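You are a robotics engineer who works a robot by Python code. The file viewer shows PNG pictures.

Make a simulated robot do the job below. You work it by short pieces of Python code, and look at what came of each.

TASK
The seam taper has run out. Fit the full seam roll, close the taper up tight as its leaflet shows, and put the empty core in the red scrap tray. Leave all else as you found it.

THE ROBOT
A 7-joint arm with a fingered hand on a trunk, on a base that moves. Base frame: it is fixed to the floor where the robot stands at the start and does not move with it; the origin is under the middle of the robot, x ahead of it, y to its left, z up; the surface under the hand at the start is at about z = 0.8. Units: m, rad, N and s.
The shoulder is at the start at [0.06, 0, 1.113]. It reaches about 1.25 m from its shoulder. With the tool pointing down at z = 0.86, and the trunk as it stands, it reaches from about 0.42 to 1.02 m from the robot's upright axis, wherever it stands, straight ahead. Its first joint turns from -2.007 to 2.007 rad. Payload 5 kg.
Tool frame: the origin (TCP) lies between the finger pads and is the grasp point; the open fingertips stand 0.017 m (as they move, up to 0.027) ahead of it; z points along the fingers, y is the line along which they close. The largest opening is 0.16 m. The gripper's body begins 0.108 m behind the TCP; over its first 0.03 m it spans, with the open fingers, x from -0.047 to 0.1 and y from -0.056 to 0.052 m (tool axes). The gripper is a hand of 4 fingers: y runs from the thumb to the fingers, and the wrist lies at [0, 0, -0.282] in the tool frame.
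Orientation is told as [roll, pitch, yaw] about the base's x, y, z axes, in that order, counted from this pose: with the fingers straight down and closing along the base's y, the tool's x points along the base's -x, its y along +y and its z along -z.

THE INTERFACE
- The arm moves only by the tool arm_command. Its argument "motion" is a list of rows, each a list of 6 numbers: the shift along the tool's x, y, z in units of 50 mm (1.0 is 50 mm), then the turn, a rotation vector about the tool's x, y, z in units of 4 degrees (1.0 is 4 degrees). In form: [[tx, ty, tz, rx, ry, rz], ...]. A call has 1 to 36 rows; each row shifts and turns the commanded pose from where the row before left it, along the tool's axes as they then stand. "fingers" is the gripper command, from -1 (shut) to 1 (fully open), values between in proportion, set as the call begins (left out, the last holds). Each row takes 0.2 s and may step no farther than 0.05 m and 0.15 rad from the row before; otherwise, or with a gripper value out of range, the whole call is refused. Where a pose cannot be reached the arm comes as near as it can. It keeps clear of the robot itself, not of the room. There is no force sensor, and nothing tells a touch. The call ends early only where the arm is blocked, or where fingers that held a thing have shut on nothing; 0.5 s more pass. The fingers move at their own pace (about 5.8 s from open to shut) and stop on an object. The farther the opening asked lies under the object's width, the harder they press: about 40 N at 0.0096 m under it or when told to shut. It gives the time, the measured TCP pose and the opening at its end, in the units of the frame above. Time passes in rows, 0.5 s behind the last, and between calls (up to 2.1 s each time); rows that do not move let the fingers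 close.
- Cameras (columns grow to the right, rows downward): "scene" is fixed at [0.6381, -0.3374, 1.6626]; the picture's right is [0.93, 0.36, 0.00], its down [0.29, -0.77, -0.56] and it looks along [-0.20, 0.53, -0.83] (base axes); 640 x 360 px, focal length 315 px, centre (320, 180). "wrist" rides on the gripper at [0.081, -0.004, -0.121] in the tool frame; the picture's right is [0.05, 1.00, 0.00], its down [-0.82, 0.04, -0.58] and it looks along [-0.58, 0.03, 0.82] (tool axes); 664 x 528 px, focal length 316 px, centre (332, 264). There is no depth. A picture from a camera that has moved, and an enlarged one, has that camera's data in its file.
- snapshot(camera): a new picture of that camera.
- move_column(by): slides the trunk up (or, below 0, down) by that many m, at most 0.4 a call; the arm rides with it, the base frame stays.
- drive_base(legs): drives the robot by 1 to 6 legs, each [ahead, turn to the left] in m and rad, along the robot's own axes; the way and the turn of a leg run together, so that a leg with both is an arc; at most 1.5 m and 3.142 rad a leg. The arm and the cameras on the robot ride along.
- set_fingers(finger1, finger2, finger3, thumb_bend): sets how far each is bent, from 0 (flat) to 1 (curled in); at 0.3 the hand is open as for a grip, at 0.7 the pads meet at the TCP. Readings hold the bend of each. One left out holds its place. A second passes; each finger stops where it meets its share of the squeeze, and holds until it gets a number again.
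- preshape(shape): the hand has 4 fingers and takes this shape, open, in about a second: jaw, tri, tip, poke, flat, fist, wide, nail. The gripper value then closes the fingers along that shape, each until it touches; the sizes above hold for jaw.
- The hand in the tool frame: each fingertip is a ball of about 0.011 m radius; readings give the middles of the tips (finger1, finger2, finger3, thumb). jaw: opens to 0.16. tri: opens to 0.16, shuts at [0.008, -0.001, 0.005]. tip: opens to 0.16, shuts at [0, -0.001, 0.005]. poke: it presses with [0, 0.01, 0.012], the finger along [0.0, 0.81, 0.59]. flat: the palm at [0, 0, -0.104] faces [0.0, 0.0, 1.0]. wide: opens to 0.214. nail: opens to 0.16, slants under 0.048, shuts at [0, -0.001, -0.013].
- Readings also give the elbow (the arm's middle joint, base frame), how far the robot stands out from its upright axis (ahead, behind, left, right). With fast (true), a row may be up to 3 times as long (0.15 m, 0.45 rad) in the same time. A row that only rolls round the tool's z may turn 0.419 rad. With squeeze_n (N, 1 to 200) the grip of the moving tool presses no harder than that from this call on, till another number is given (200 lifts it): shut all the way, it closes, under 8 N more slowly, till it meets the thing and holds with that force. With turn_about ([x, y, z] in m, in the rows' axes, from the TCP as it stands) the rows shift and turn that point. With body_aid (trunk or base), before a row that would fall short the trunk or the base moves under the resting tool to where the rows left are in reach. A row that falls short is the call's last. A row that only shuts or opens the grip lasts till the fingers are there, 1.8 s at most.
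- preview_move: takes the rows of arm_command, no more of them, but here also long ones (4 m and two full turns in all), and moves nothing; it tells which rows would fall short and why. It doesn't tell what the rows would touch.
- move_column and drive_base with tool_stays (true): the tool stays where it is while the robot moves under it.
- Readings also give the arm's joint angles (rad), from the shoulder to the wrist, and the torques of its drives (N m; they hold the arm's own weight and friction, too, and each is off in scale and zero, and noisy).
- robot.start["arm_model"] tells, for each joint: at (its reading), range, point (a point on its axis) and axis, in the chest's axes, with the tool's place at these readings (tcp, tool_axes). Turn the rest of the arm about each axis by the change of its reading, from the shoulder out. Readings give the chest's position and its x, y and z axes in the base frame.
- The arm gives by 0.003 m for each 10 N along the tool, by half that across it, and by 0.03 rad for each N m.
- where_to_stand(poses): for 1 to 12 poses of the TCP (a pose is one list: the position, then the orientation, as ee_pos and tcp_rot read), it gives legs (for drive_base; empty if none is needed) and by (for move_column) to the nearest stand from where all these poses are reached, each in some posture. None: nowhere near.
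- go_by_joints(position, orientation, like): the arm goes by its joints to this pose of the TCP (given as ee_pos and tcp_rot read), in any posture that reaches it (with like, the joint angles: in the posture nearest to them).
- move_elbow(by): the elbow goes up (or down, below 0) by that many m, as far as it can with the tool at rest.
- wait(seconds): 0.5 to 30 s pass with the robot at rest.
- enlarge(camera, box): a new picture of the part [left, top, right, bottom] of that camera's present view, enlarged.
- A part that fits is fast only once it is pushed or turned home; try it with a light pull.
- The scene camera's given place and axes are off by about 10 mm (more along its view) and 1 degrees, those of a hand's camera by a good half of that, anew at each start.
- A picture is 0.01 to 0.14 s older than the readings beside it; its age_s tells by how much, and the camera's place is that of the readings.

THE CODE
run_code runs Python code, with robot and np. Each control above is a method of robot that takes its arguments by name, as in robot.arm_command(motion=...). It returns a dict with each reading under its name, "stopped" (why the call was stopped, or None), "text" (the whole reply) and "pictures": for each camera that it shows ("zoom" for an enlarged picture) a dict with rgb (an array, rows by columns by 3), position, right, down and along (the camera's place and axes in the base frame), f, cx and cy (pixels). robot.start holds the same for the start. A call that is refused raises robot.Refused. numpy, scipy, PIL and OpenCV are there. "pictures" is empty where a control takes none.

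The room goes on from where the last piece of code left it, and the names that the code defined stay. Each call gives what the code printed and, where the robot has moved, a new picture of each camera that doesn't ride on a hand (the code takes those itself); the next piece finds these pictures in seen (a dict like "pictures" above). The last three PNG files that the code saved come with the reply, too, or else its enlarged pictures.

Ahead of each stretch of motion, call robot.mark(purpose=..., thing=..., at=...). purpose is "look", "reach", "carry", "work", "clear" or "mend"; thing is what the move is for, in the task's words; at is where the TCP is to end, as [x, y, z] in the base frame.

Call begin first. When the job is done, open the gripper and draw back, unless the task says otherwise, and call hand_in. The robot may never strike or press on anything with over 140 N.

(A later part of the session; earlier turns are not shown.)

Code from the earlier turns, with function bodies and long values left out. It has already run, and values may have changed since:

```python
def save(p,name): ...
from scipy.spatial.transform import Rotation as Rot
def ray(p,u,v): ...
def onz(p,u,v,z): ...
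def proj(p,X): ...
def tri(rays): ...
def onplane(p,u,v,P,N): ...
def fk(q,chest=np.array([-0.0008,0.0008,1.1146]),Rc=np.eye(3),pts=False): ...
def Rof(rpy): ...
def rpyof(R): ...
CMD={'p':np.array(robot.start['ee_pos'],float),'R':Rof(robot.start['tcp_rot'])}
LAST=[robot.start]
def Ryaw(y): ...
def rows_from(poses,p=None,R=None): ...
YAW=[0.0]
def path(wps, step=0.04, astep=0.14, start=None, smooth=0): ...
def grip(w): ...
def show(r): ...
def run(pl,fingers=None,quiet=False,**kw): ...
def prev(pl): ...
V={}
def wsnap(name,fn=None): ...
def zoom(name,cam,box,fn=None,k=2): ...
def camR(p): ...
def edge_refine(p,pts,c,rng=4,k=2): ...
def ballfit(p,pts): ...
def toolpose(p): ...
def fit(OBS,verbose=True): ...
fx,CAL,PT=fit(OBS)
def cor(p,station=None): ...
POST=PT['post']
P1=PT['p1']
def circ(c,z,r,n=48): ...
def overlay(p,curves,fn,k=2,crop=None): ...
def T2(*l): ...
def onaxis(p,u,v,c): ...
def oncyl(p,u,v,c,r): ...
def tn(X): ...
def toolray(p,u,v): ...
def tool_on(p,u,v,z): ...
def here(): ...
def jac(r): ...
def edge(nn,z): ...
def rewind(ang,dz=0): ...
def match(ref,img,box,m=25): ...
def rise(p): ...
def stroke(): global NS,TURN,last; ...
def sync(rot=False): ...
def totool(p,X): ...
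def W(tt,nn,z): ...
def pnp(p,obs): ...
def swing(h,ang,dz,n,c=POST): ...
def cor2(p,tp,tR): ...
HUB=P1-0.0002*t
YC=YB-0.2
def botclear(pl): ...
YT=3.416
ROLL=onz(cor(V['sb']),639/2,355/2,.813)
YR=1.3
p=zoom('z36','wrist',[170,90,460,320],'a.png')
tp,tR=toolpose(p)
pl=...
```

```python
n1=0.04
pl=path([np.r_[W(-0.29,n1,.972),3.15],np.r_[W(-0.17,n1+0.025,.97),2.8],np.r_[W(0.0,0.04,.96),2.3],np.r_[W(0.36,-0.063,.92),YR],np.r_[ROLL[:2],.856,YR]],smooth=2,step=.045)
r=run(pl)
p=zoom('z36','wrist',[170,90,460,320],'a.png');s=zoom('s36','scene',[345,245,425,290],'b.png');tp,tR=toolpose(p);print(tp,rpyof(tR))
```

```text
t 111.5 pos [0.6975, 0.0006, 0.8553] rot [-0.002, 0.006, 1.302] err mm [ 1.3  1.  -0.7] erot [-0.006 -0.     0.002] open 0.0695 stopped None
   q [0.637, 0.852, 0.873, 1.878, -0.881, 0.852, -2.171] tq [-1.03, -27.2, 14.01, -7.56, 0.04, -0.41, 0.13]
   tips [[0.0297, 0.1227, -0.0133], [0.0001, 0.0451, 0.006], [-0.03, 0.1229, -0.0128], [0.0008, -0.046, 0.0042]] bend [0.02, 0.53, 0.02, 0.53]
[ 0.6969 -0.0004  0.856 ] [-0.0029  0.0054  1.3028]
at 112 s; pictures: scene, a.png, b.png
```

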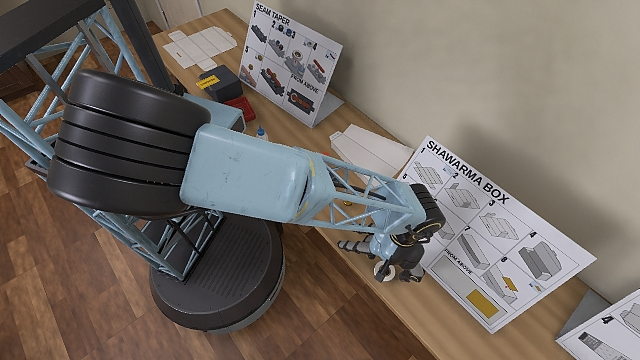

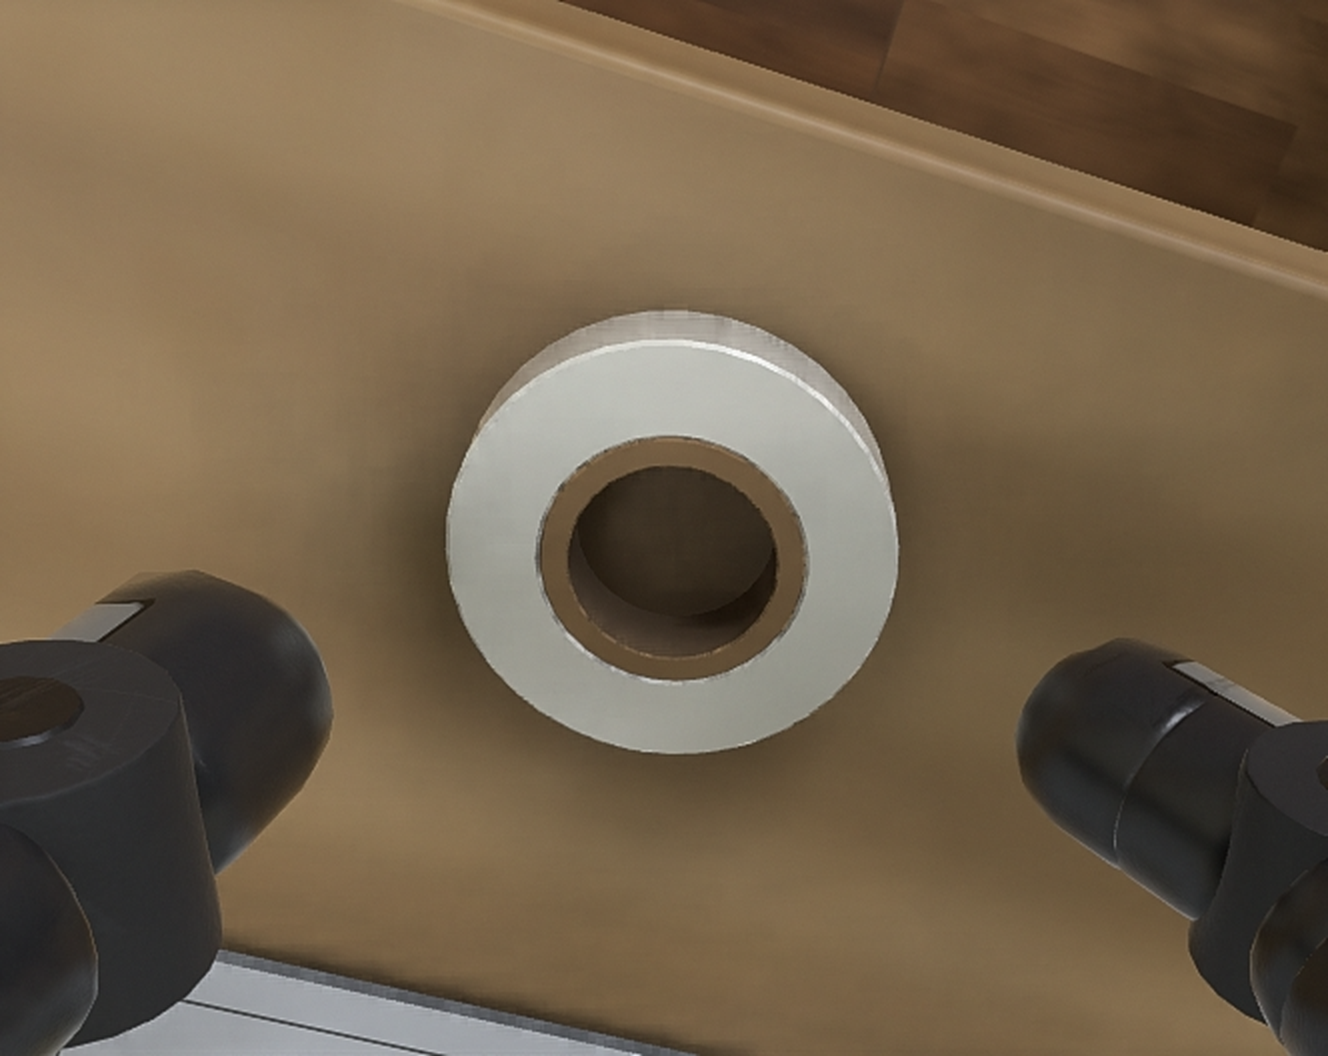

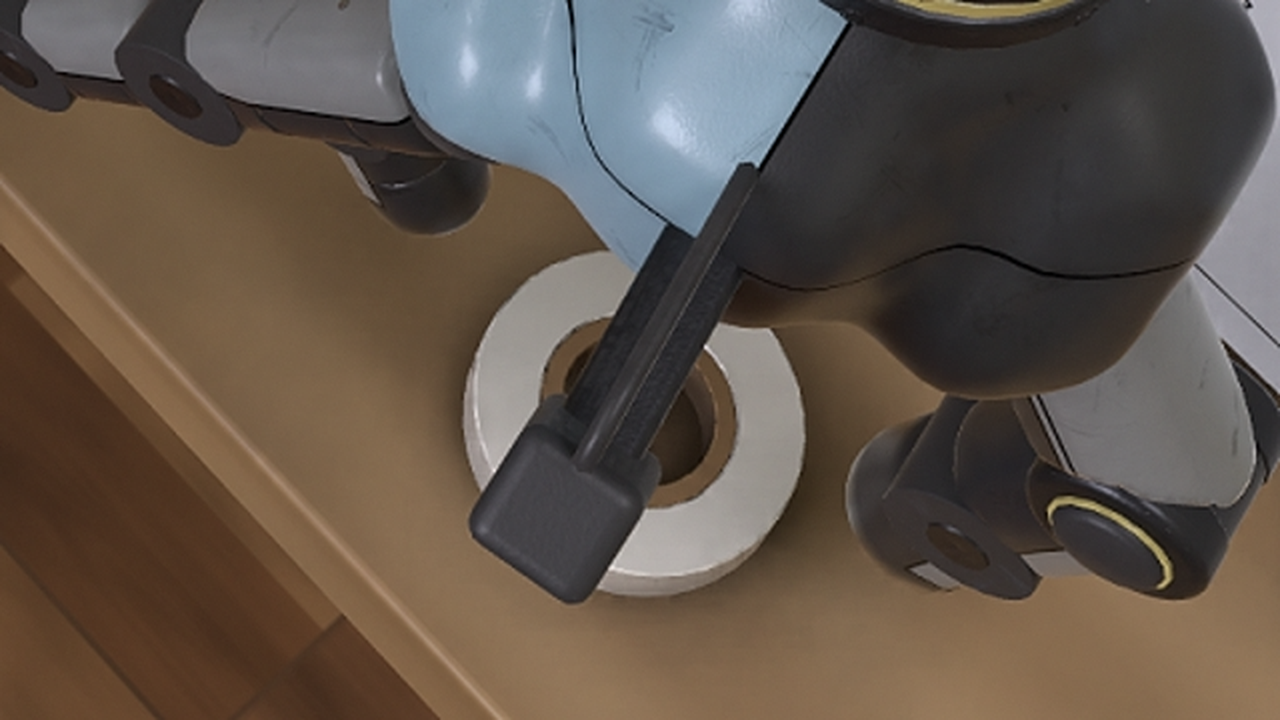

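```python
def circfit(P):
    A_=np.c_[2*P[:,0],2*P[:,1],np.ones(len(P))];s=np.linalg.lstsq(A_,(P[:,:2]**2).sum(1),rcond=None)[0];c=s[:2];r_=np.sqrt(s[2]+c@c);return c,r_,np.std(np.linalg.norm(P[:,:2]-c,axis=1))
def ell(c,a_,b_,n=24,lo=0,hi=2*np.pi): th=np.linspace(lo,hi,n,endpoint=False);return np.c_[c[0]+a_*np.cos(th),c[1]+b_*np.sin(th)]
p=V['z36'];q=cor(p)
E=edge_refine(p,ell((672,559),135,123),(672,559));print(circfit(np.array([onz(q,u,v,.813) for u,v in E])))
E2=edge_refine(p,ell((672,548),226,206,12,0,np.pi),(672,548));print(circfit(np.array([onz(q,u,v,.813) for u,v in E2])))
c,_,_=circfit(np.array([onz(q,u,v,.813) for u,v in E]))
print(oncyl(q,675,339,np.r_[c,0],.0273),oncyl(q,675,309,np.r_[c,0],.0273))
CMD['p']=tp;CMD['R']=Rot.from_matrix([tR,tR,CMD['R']]).mean().as_matrix()
tg=np.r_[c,0.8185]+Ryaw(YR)@[0,0.0005,0]
r=run(path([np.r_[tg+[0,0,.008],YR]],step=.015)+path([np.r_[tg,YR]],step=.004,start=np.r_[tg+[0,0,.008],YR]),fingers=grip(0.065))
p=zoom('z37','wrist',[170,120,460,350],'a.png');tp,tR=toolpose(p);print(tp,rpyof(tR))
```

```text
(array([ 0.6993, -0.0007]), np.float64(0.0163186423470234), np.float64(0.00015021913928305795))
(array([ 0.6994, -0.0008]), np.float64(0.027342856837151628), np.float64(2.8754287664592118e-05))
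[ 0.6927 -0.0272  0.813 ] [ 0.6932 -0.0273  0.8016]
t 113.2 pos [0.6977, -0.0012, 0.8203] rot [0.003, -0.001, 1.304] err mm [-1.2 -0.6  1.8] erot [0.002 0.003 0.004] open 0.0648 stopped None
   q [0.611, 0.899, 0.827, 1.874, -0.92, 0.806, -2.152] tq [-0.79, -27.07, 13.56, -7.17, 0.06, -0.45, 0.1]
   tips [[0.0307, 0.1248, -0.0151], [-0.0004, 0.0434, 0.0062], [-0.0296, 0.1215, -0.0134], [-0.0006, -0.0447, 0.004]] bend [0.01, 0.54, 0.03, 0.54]
[ 0.6975 -0.0013  0.8203] [ 0.0028 -0.002   1.3038]
at 113 s; pictures: scene, a.png
```

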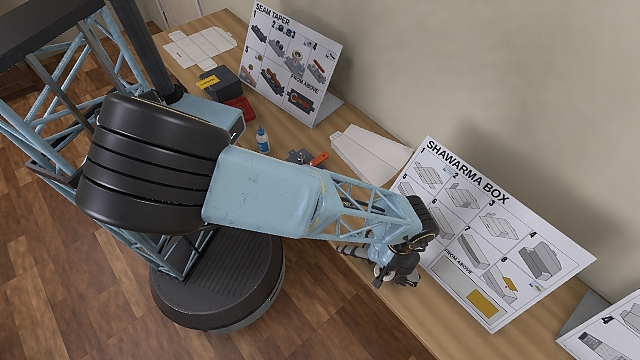

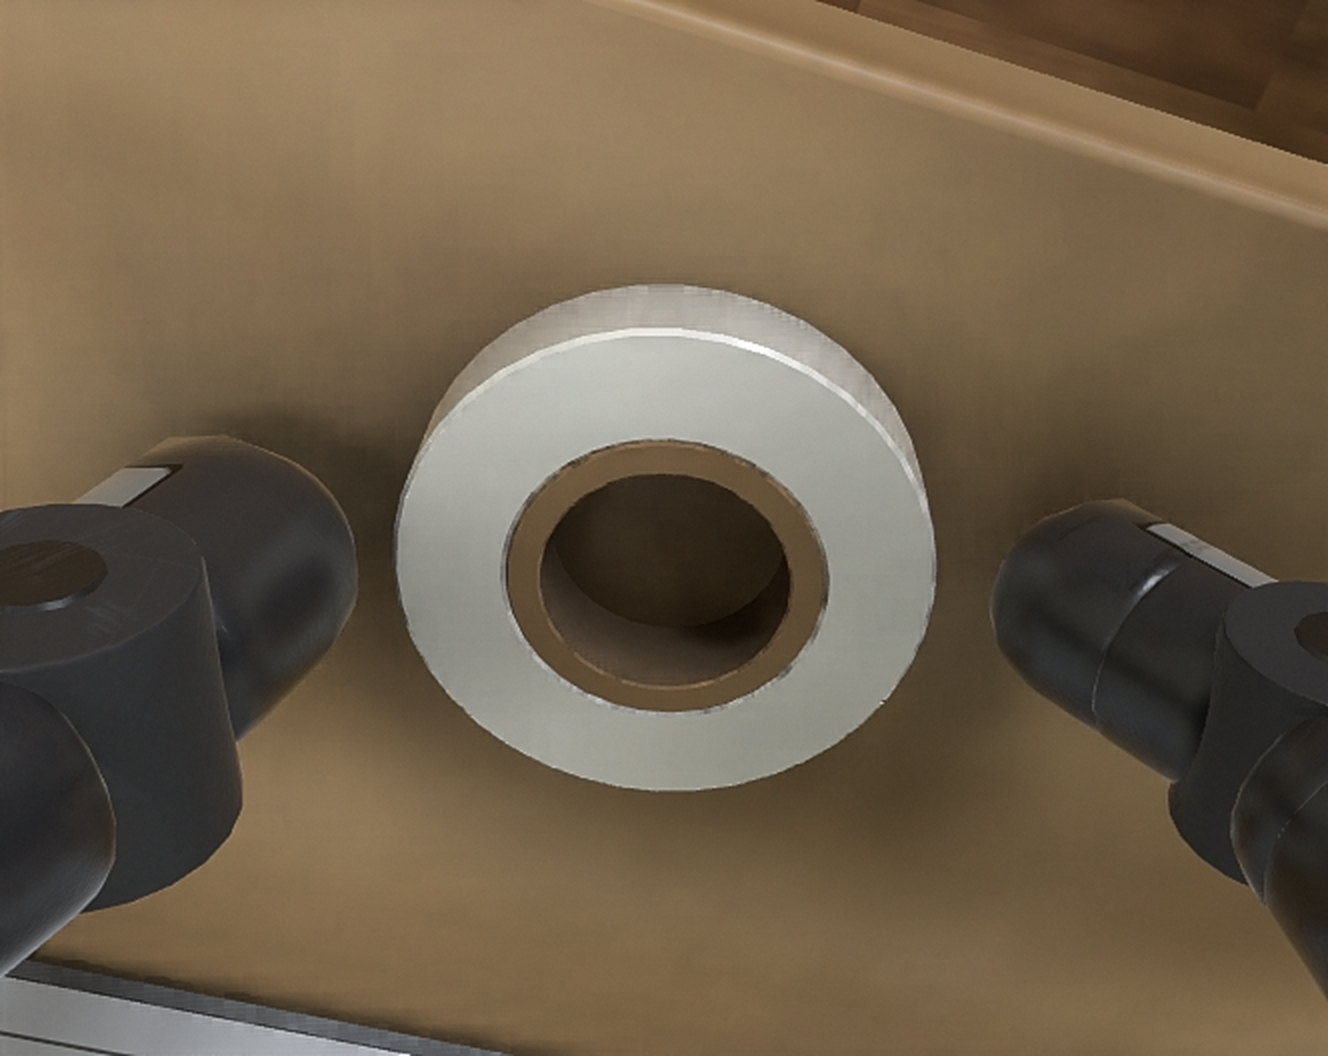

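```python
E=edge_refine(p,ell((665,576),163,138),(665,576));ct,rr,_=circfit(np.array([tool_on(p,2*u,2*v,tp[2]-.813) for u,v in E]));print(ct,rr)
h=here();h[:3]+=CMD['R']@[ct[0],ct[1]+0.0003,0.0028]
r=run([h],fingers=grip(0.06))
r=run([here()],fingers=-1,squeeze_n=7)
p=zoom('z38','wrist',[170,120,460,350],'a.png');print(toolpose(p)[0])
```

```text
[-0.0007 -0.0015] 0.01628019083844452
t 113.9 pos [0.7004, -0.0014, 0.8183] rot [0.005, -0.001, 1.304] err mm [ 0.2 -1.2  2.6] erot [0.002 0.005 0.004] open 0.0622 stopped None
   q [0.609, 0.904, 0.826, 1.869, -0.92, 0.808, -2.154] tq [-0.78, -26.14, 12.3, -6.11, 0.07, -0.59, 0.16]
   tips [[0.0297, 0.1228, -0.0141], [-0.0003, 0.0411, 0.0061], [-0.0307, 0.1238, -0.014], [0.0, -0.044, 0.0045]] bend [0.03, 0.55, 0.03, 0.55]
t 114.6 pos [0.7015, -0.0016, 0.8187] rot [-0.002, 0.0, 1.302] err mm [ 1.3 -1.4  3. ] erot [-0.001 -0.002  0.002] open 0.0522 stopped None
   q [0.609, 0.901, 0.824, 1.871, -0.923, 0.801, -2.15] tq [-0.25, -25.75, 12.91, -5.56, 0.42, 0.07, 0.09]
   tips [[0.03, 0.1085, -0.0033], [-0.0002, 0.0346, 0.005], [-0.0298, 0.1075, -0.0005], [-0.0005, -0.0396, 0.0039]] bend [0.17, 0.59, 0.17, 0.56]
[ 0.6999 -0.002   0.8185]
at 115 s; pictures: scene, a.png
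```

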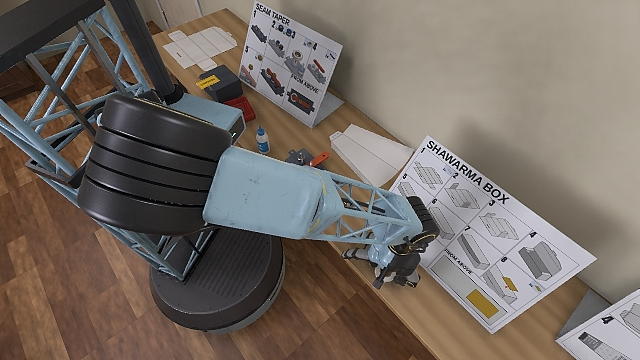

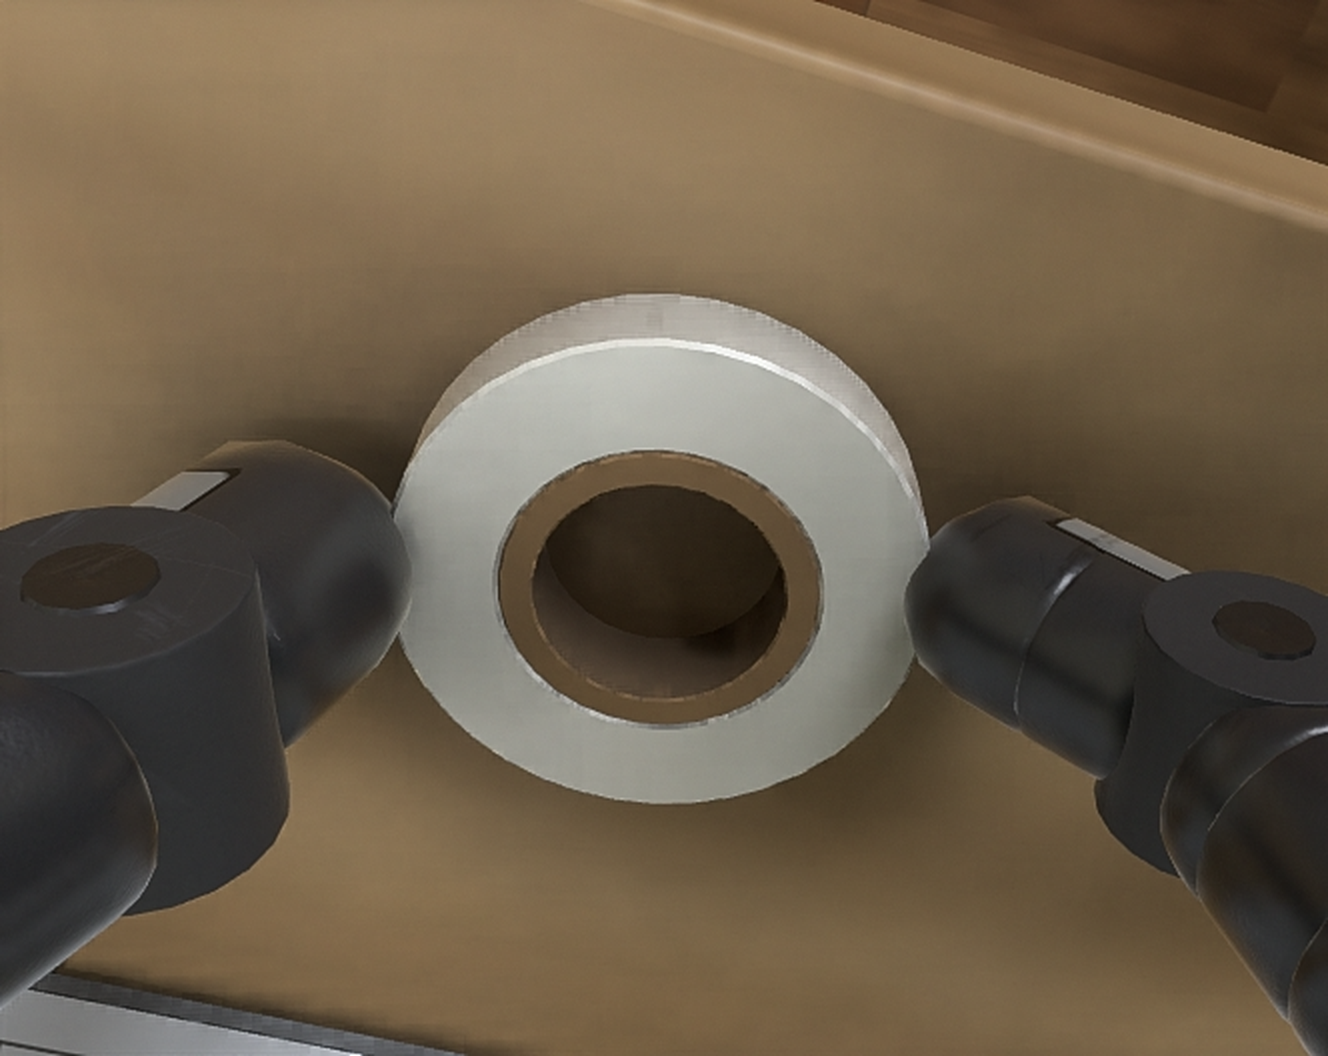

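```python
robot.mark(purpose='carry',thing='full seam roll onto the hub',at=[HUB[0],HUB[1],0.832])
h=here();st=h+[0,0,0.02,0]
tg=np.r_[HUB[:2],0.872]-Ryaw(YC)@[0,-0.002,0]
pl=path([h+[0,0,0.08,0.05],np.r_[W(0.03,0,.905),YC],np.r_[tg[:2],.90,YC],np.r_[tg-[0,0,.002],YC]],start=st,smooth=2,step=.032)
print([np.round(tn(w[:3]),3) for w in pl],botclear(pl))
pr=robot.preview_move(motion=rows_from([(w[:3],Ryaw(w[3])) for w in [st]+pl]));print(pr['text']);assert 'every row is in reach' in pr['text']
r=run(path([st],step=.007))
p=zoom('z39','wrist',[170,120,460,350],'a.png');m=match(V['z38']['rgb'],p['rgb'],(235,215,425,375),15);print(m)
if np.abs(m[0]).max()<7 and m[1]>.8 and r['opening']>0.048:
    r=run(pl)
    p=zoom('z40','wrist',[140,20,540,338],'b.png');s=zoom('s40','scene',[265,130,345,175],'c.png');print(tn(toolpose(p)[0]))
```

```text
[array([ 0.389, -0.061,  0.868]), array([ 0.364, -0.057,  0.885]), array([ 0.333, -0.052,  0.891]), array([ 0.302, -0.047,  0.895]), array([ 0.271, -0.041,  0.898]), array([ 0.24 , -0.036,  0.9  ]), array([ 0.208, -0.03 ,  0.9  ]), array([ 0.177, -0.025,  0.901]), array([ 0.145, -0.02 ,  0.902]), array([ 0.114, -0.015,  0.903]), array([ 0.083, -0.01 ,  0.903]), array([ 0.051, -0.006,  0.903]), array([ 0.019, -0.003,  0.903]), array([-0.012, -0.001,  0.902]), array([-0.043, -0.002,  0.897]), array([-0.054, -0.002,  0.87 ])] 0.04339470241687314
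every row is in reach
fingertips at the last pose, as now bent (base frame): [[0.293, 0.16, 0.875], [0.318, 0.236, 0.867], [0.248, 0.199, 0.873], [0.364, 0.292, 0.868]]
t 115.7 pos [0.7011, -0.0001, 0.836] rot [0.001, -0.001, 1.302] err mm [0.9 0.1 0.3] erot [0.001 0.001 0.002] open 0.0509 stopped None
   q [0.621, 0.88, 0.846, 1.869, -0.894, 0.827, -2.169] tq [-1.0, -27.45, 13.85, -7.58, 0.15, -0.23, 0.06]
   tips [[0.0303, 0.0951, 0.0041], [0.0, 0.0339, 0.0064], [-0.0307, 0.0957, 0.0043], [-0.0001, -0.0381, 0.0042]] bend [0.27, 0.58, 0.26, 0.57]
(array([ 4.0725, -0.9101]), np.float32(0.9801391))
t 119.4 pos [0.3385, 0.2624, 0.8734] rot [0.0, -0.002, 2.446] err mm [-0.7  0.2  3.4] erot [ 0.001  0.002 -0.001] open 0.0509 stopped None
   q [0.26, 0.646, 1.171, 2.503, -1.089, 0.674, -2.21] tq [-0.03, -16.68, 10.83, -5.01, 0.2, -0.45, 0.11]
   tips [[0.0303, 0.0951, 0.0041], [0.0, 0.0339, 0.0064], [-0.0292, 0.0946, 0.0045], [-0.0001, -0.0381, 0.0042]] bend [0.27, 0.58, 0.27, 0.57]
[-0.0541 -0.0025  0.873 ]
at 119 s; pictures: scene, a.png, b.png, c.png
```

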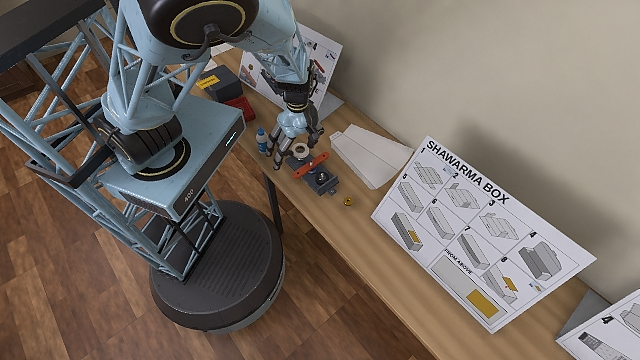

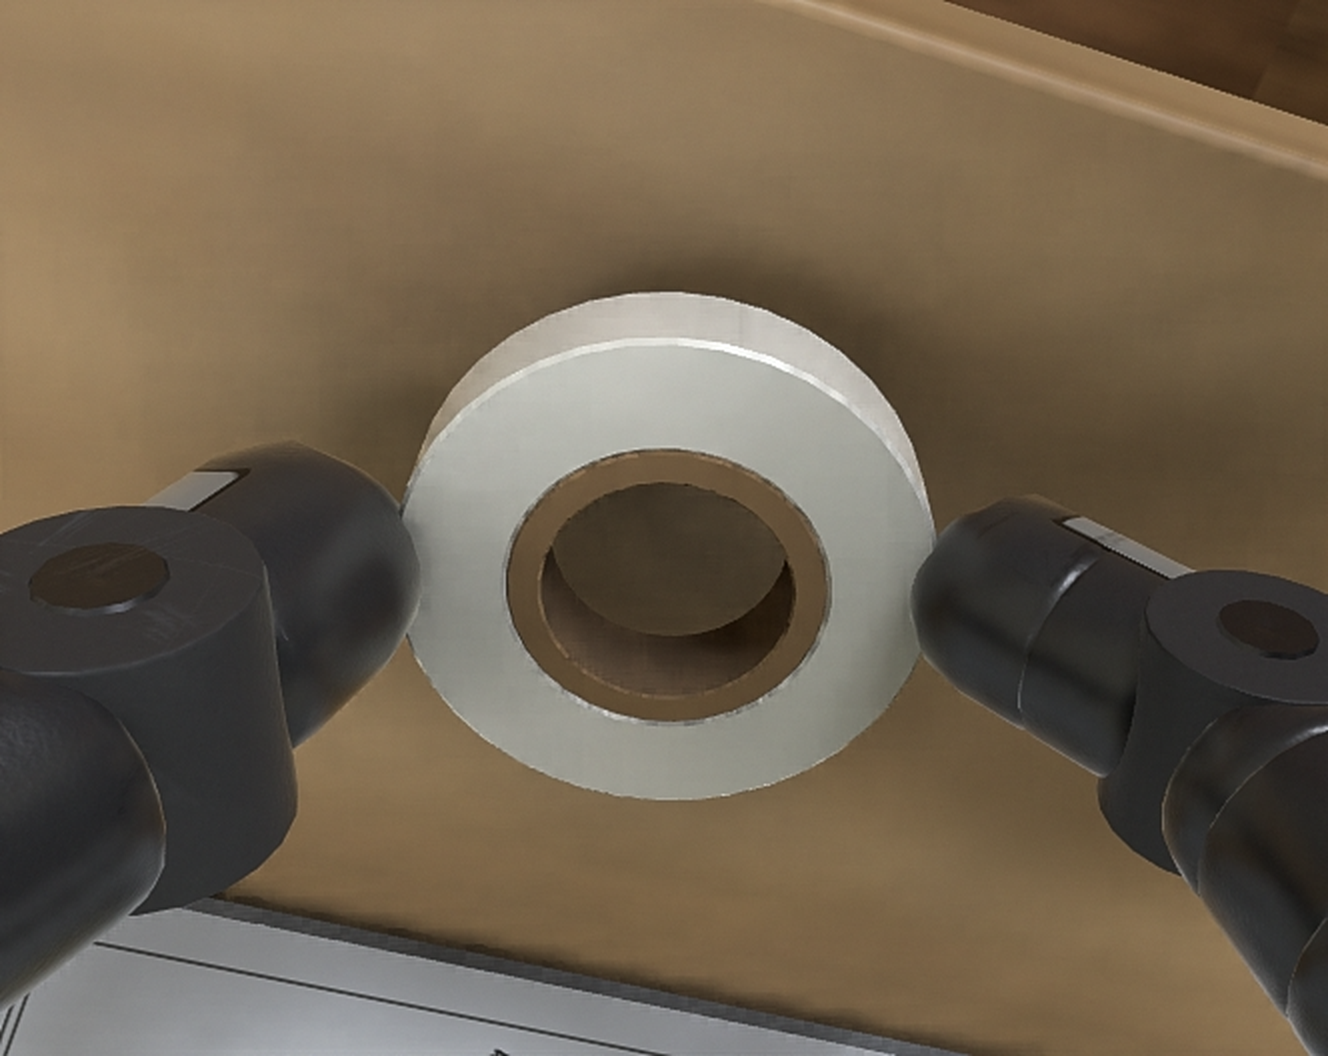

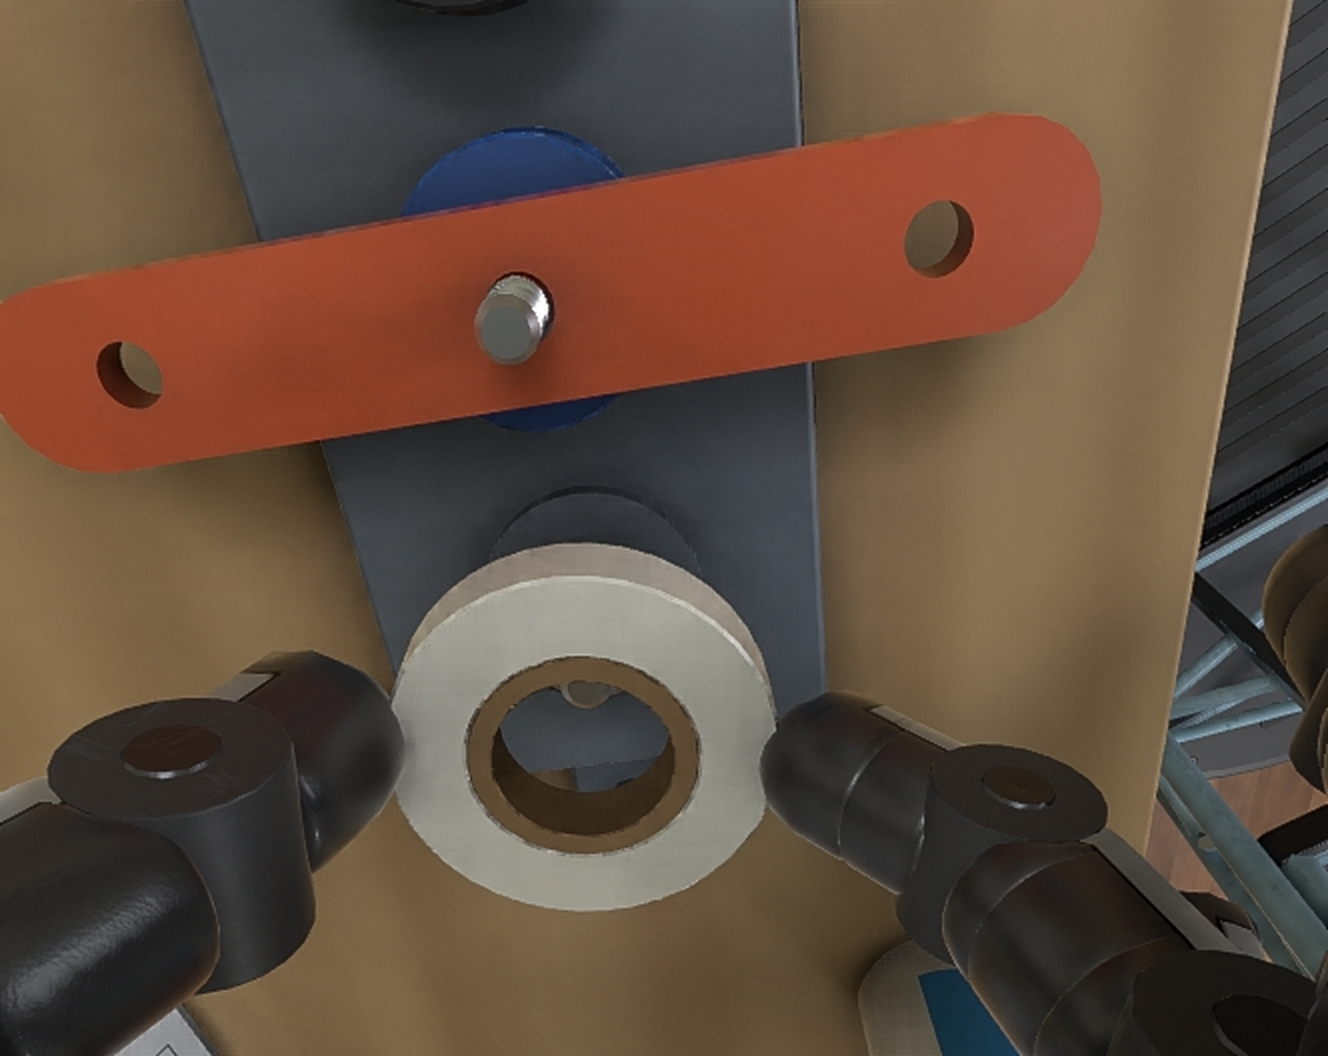

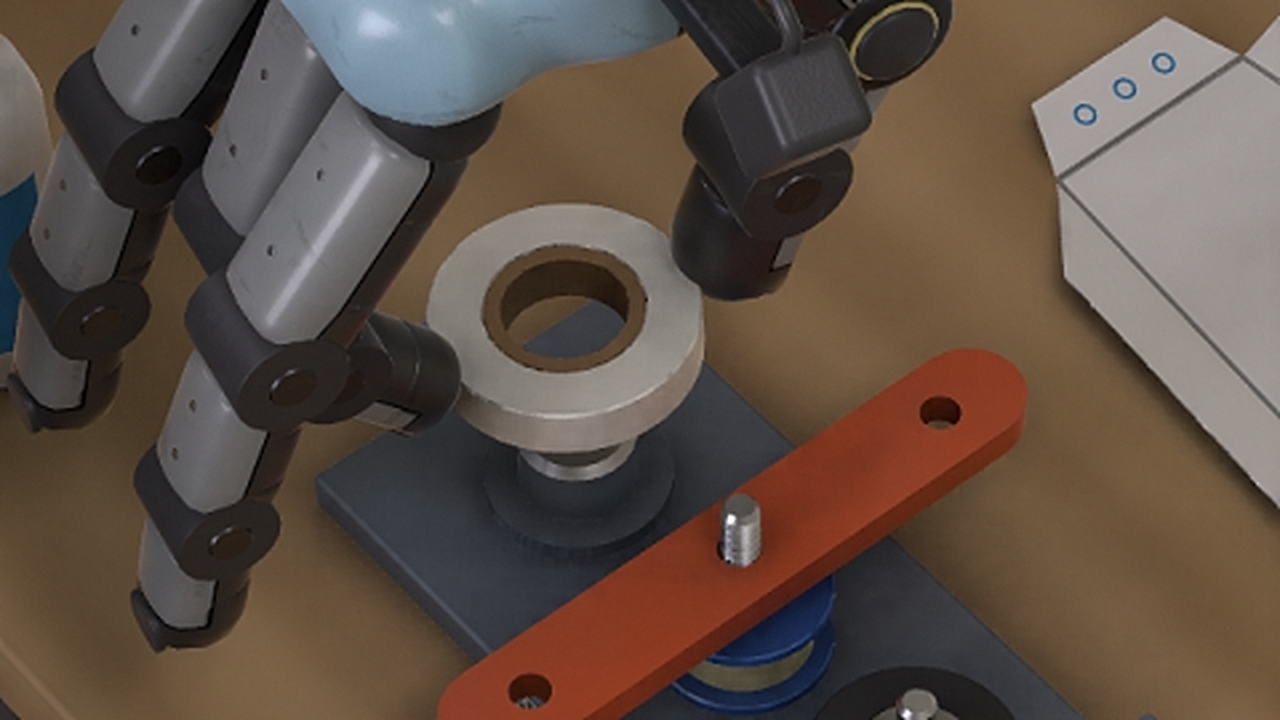

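```python
p=V['z40'];tp,tR=pnp(p,[(POST,(506,333)),(P1,(585,690))]);print(tn(tp))
def rollc(p,q,s,cw,cs,z):
    E=edge_refine(p,ell(cw,118,100),cw);c1,r1,_=circfit(np.array([onz(q,u,v,z) for u,v in E]))
    E=edge_refine(s,ell(cs,81,64),cs,rng=3);c2,r2,_=circfit(np.array([onz(s,u,v,z) for u,v in E]))
    X,e=tri([ray(q,*proj(q,np.r_[c1,z])),ray(s,*proj(s,np.r_[c2,z]))])
    print('wrist',tn(np.r_[c1,z]),r1,'scene',tn(np.r_[c2,z]),r2,'stereo',tn(X),e[0],'hub',tn(HUB));return (c1+c2)/2
c=rollc(p,cor2(p,tp,tR),cor(V['s40']),(583,756),(565,309),tp[2]-0.0058)
d=np.r_[HUB[:2]-c,0.849-tp[2],0];print(d)
r=run(path([here()+d],step=.009))
p=zoom('z41','wrist',[140,20,540,338],'b.png');s=zoom('s41','scene',[265,130,345,175],'c.png');print(tn(toolpose(p)[0]))
```

```text
pnp [ 1.1976 -0.1033 -0.402 ] [-0.0001 -0.0004  0.0005] [-0.7 -0.2  0.  -1.3]
[-0.053  -0.002   0.8726]
wrist [-0.0536 -0.0005  0.8668] 0.016252284323653922 scene [-0.0541 -0.0004  0.8668] 0.01662123328489952 stereo [-0.0538 -0.0005  0.8669] 0.00020181257998211645 hub [-0.0534  0.0001  0.8464]
[ 0.0007  0.0003 -0.0236  0.    ]
t 120.3 pos [0.3388, 0.2621, 0.8493] rot [0.002, -0.002, 2.445] err mm [-1.1 -0.4  2.9] erot [-0.     0.003 -0.002] open 0.0509 stopped None
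   q [0.194, 0.679, 1.084, 2.506, -1.18, 0.639, -2.138] tq [-0.2, -18.76, 10.97, -4.37, 0.12, -0.41, 0.12]
   tips [[0.0303, 0.0951, 0.0041], [0.0, 0.0339, 0.0064], [-0.0292, 0.0946, 0.0045], [-0.0001, -0.0381, 0.0042]] bend [0.27, 0.58, 0.27, 0.57]
[-0.0542 -0.0025  0.8491]
at 120 s; pictures: scene, b.png, c.png
```

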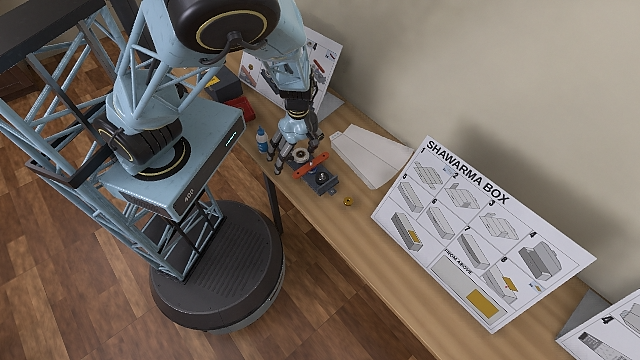

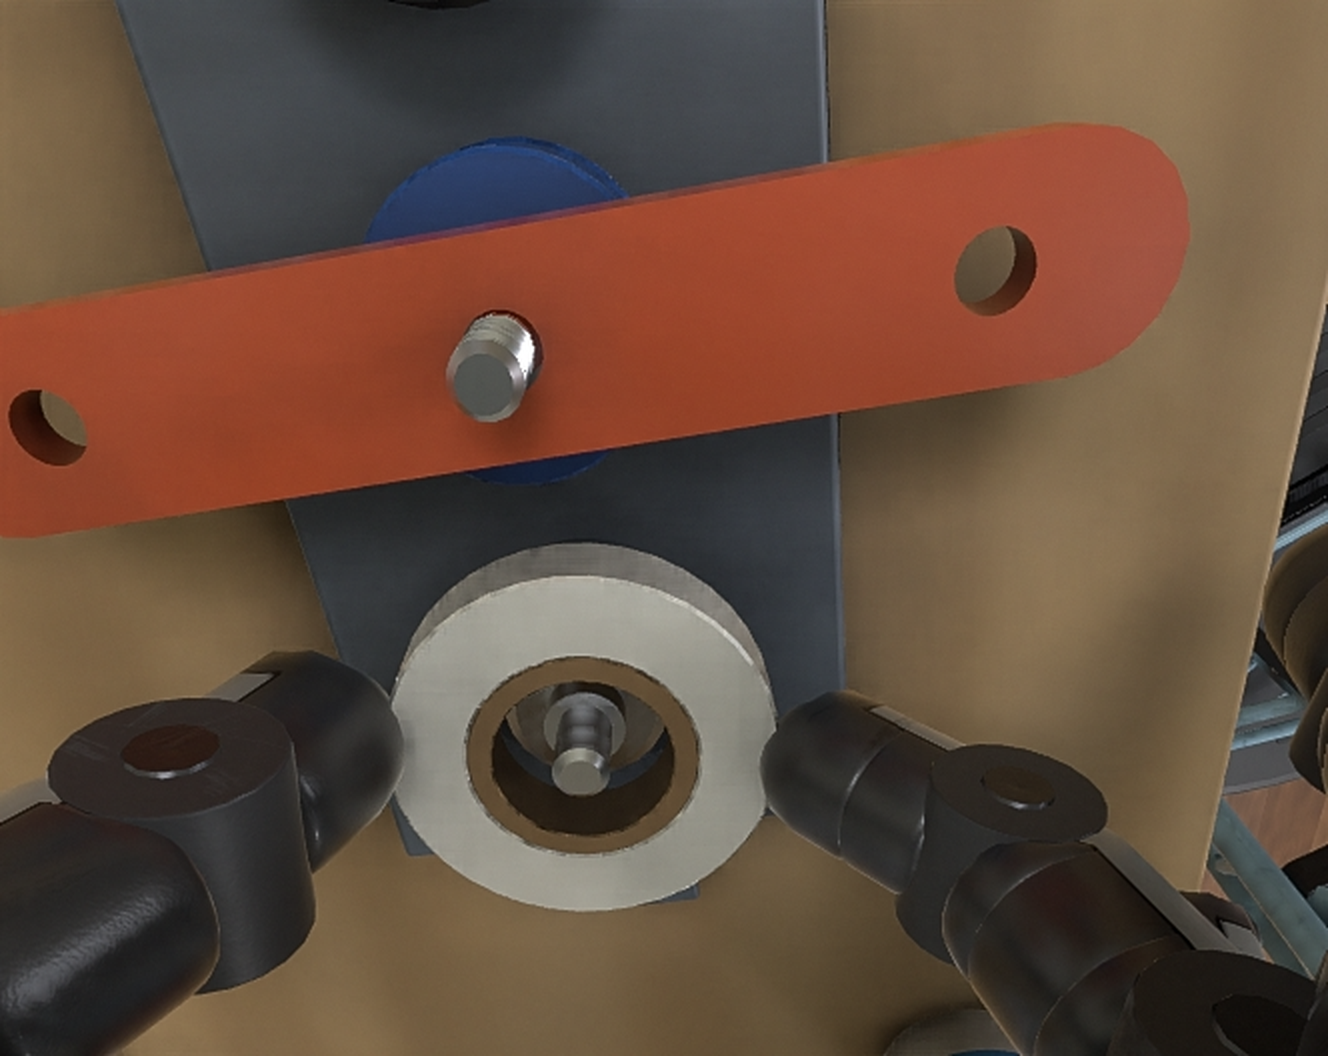

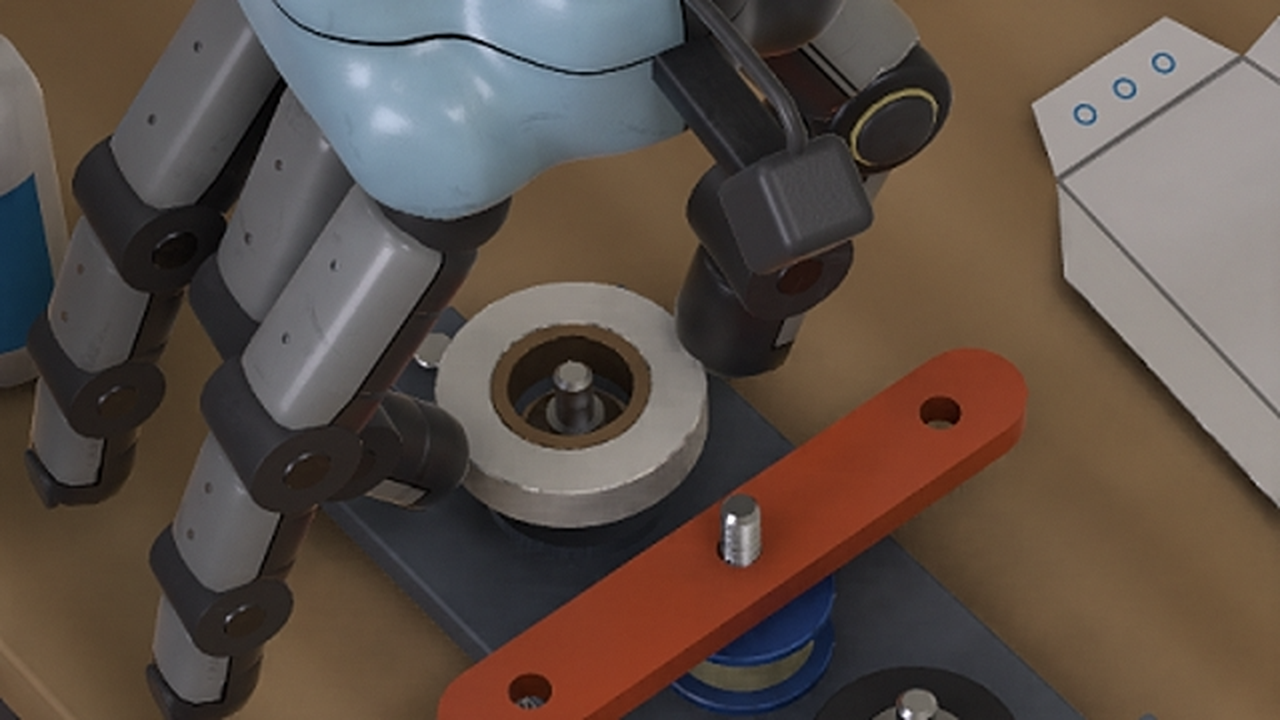

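```python
p=V['z41'];tp,tR=pnp(p,[(POST,(483,382)),(P1,(580,777))]);print(tn(tp))
c=rollc(p,cor2(p,tp,tR),cor(V['s41']),(583,756),(571,387),tp[2]-0.0058)
d=np.r_[HUB[:2]-c,0,0];print(d);assert np.abs(d).max()<0.002
h=here()+d
r=run([h+[0,0,-.002,0]]+path([h+[0,0,0.8312-tp[2],0]],step=.004,start=h+[0,0,-.002,0]))
p=zoom('z42','wrist',[140,20,540,338],'b.png');s=zoom('s42','scene',[265,130,345,175],'c.png');print(tn(toolpose(p)[0]))
```

```text
pnp [ 1.4566  0.1935 -0.7969] [-0.0002 -0.0002  0.0005] [-0.5  0.5 -0.5 -2.3]
[-0.053  -0.0016  0.8483]
wrist [-0.0536 -0.0001  0.8425] 0.01626708449028612 scene [-0.0537 -0.0004  0.8425] 0.01656916058812291 stereo [-0.0542 -0.      0.8417] 5.135094496502253e-05 hub [-0.0534  0.0001  0.8464]
[0.0005 0.0002 0.     0.    ]
t 121.8 pos [0.3407, 0.2634, 0.8378] rot [-0.009, -0.003, 2.445] err mm [0.3 0.7 8.5] erot [ 0.009 -0.003 -0.002] open 0.0501 stopped None
   q [0.159, 0.691, 1.037, 2.51, -1.244, 0.613, -2.086] tq [-0.52, -15.03, 3.82, -1.51, 0.26, 0.13, 0.11]
   tips [[0.03, 0.1028, 0.0005], [-0.0005, 0.0344, 0.006], [-0.0301, 0.1031, -0.0001], [0.0001, -0.0339, 0.0023]] bend [0.2, 0.58, 0.2, 0.57]
[-0.0536 -0.0002  0.8376]
at 122 s; pictures: scene, b.png, c.png
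```

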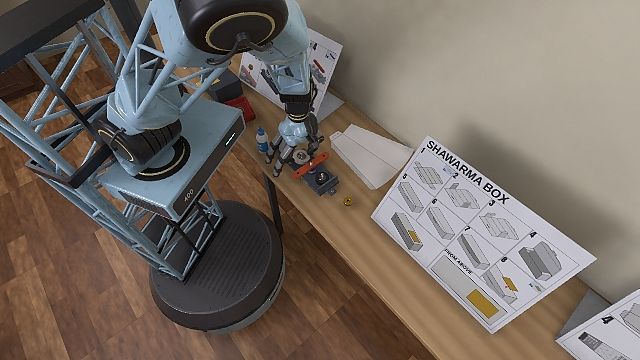

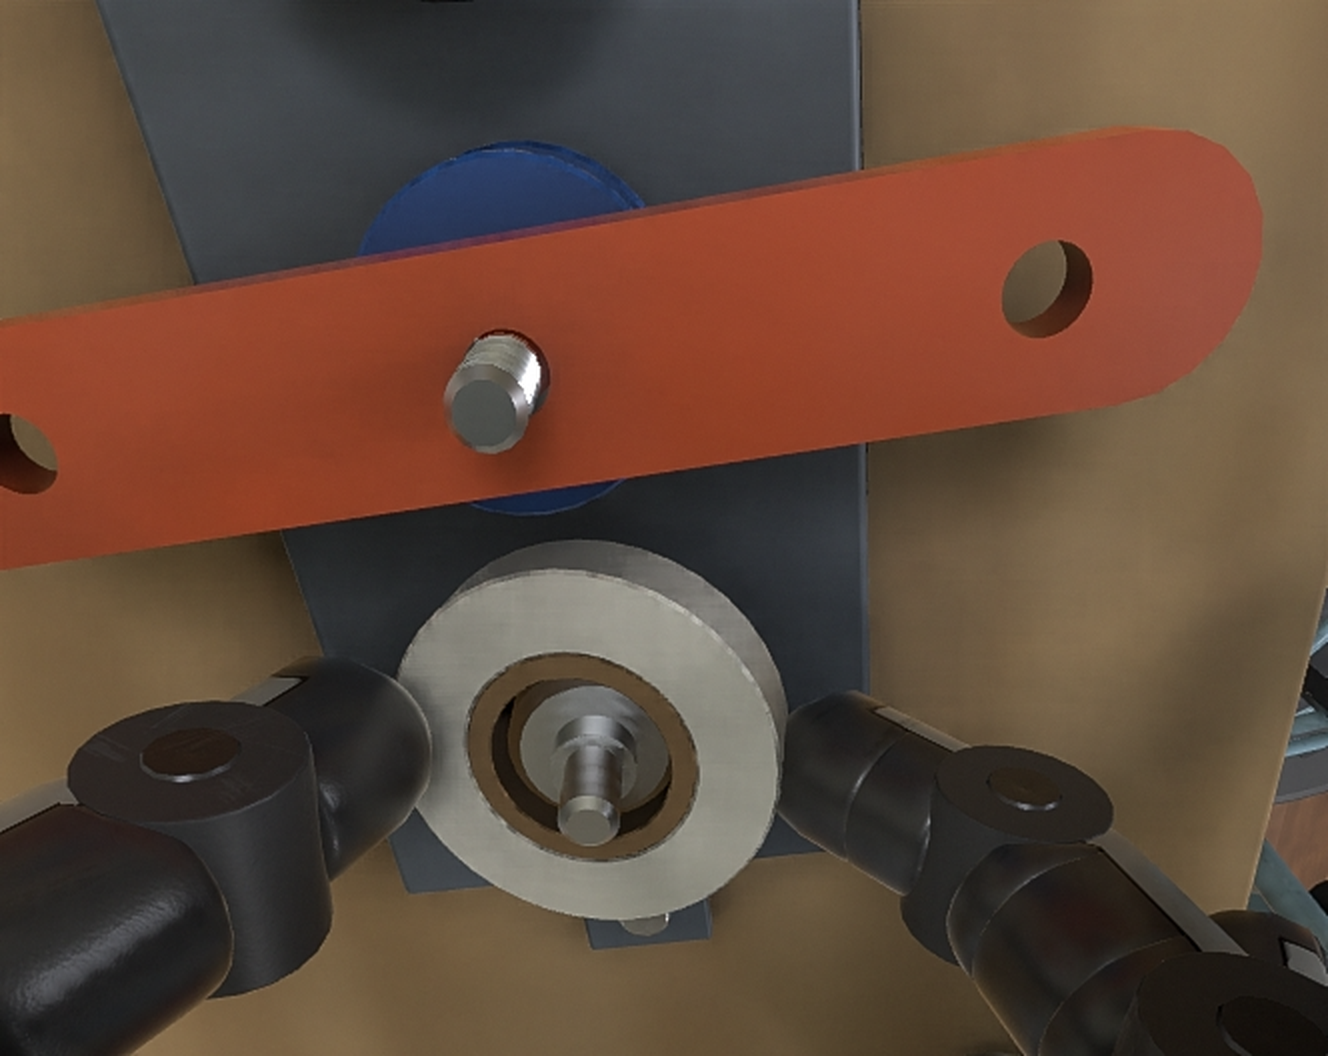

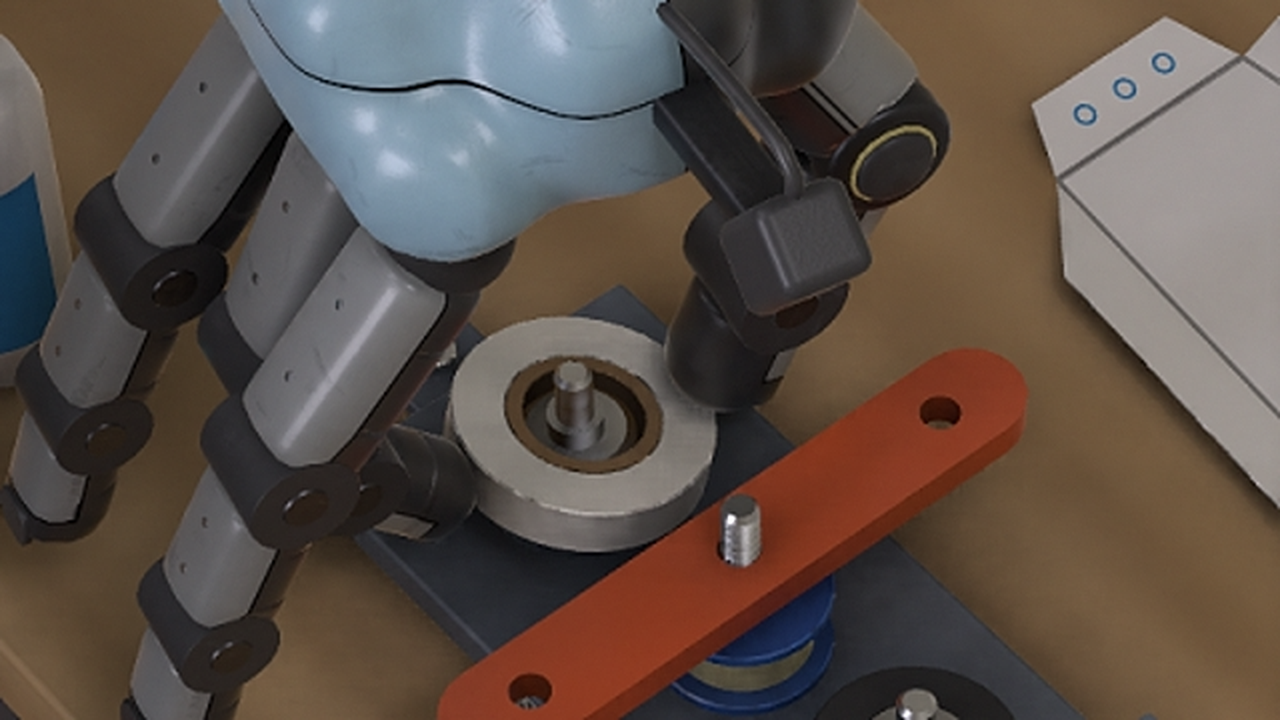

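```python
robot.mark(purpose='mend',thing='full seam roll: let it settle on the hub',at=[HUB[0],HUB[1],0.838])
h=here()+[0,0,0.006,0]
r=run([h,h],fingers=grip(0.064))
p=zoom('z43','wrist',[140,20,540,338],'b.png');s=zoom('s43','scene',[265,130,345,175],'c.png');print(tn(toolpose(p)[0]))
```

```text
t 122.7 pos [0.3408, 0.2635, 0.8381] rot [-0.001, -0.004, 2.446] err mm [0.4 0.8 2.8] erot [ 0.003  0.002 -0.001] open 0.0567 stopped None
   q [0.161, 0.693, 1.042, 2.505, -1.227, 0.621, -2.1] tq [-0.62, -17.83, 9.45, -4.11, 0.29, -0.24, 0.15]
   tips [[0.0305, 0.1039, -0.0001], [0.0005, 0.0385, 0.0059], [-0.0296, 0.1045, 0.0005], [-0.0004, -0.0379, 0.002]] bend [0.2, 0.56, 0.19, 0.56]
[-0.0533  0.      0.8376]
at 123 s; pictures: scene, b.png, c.png
```

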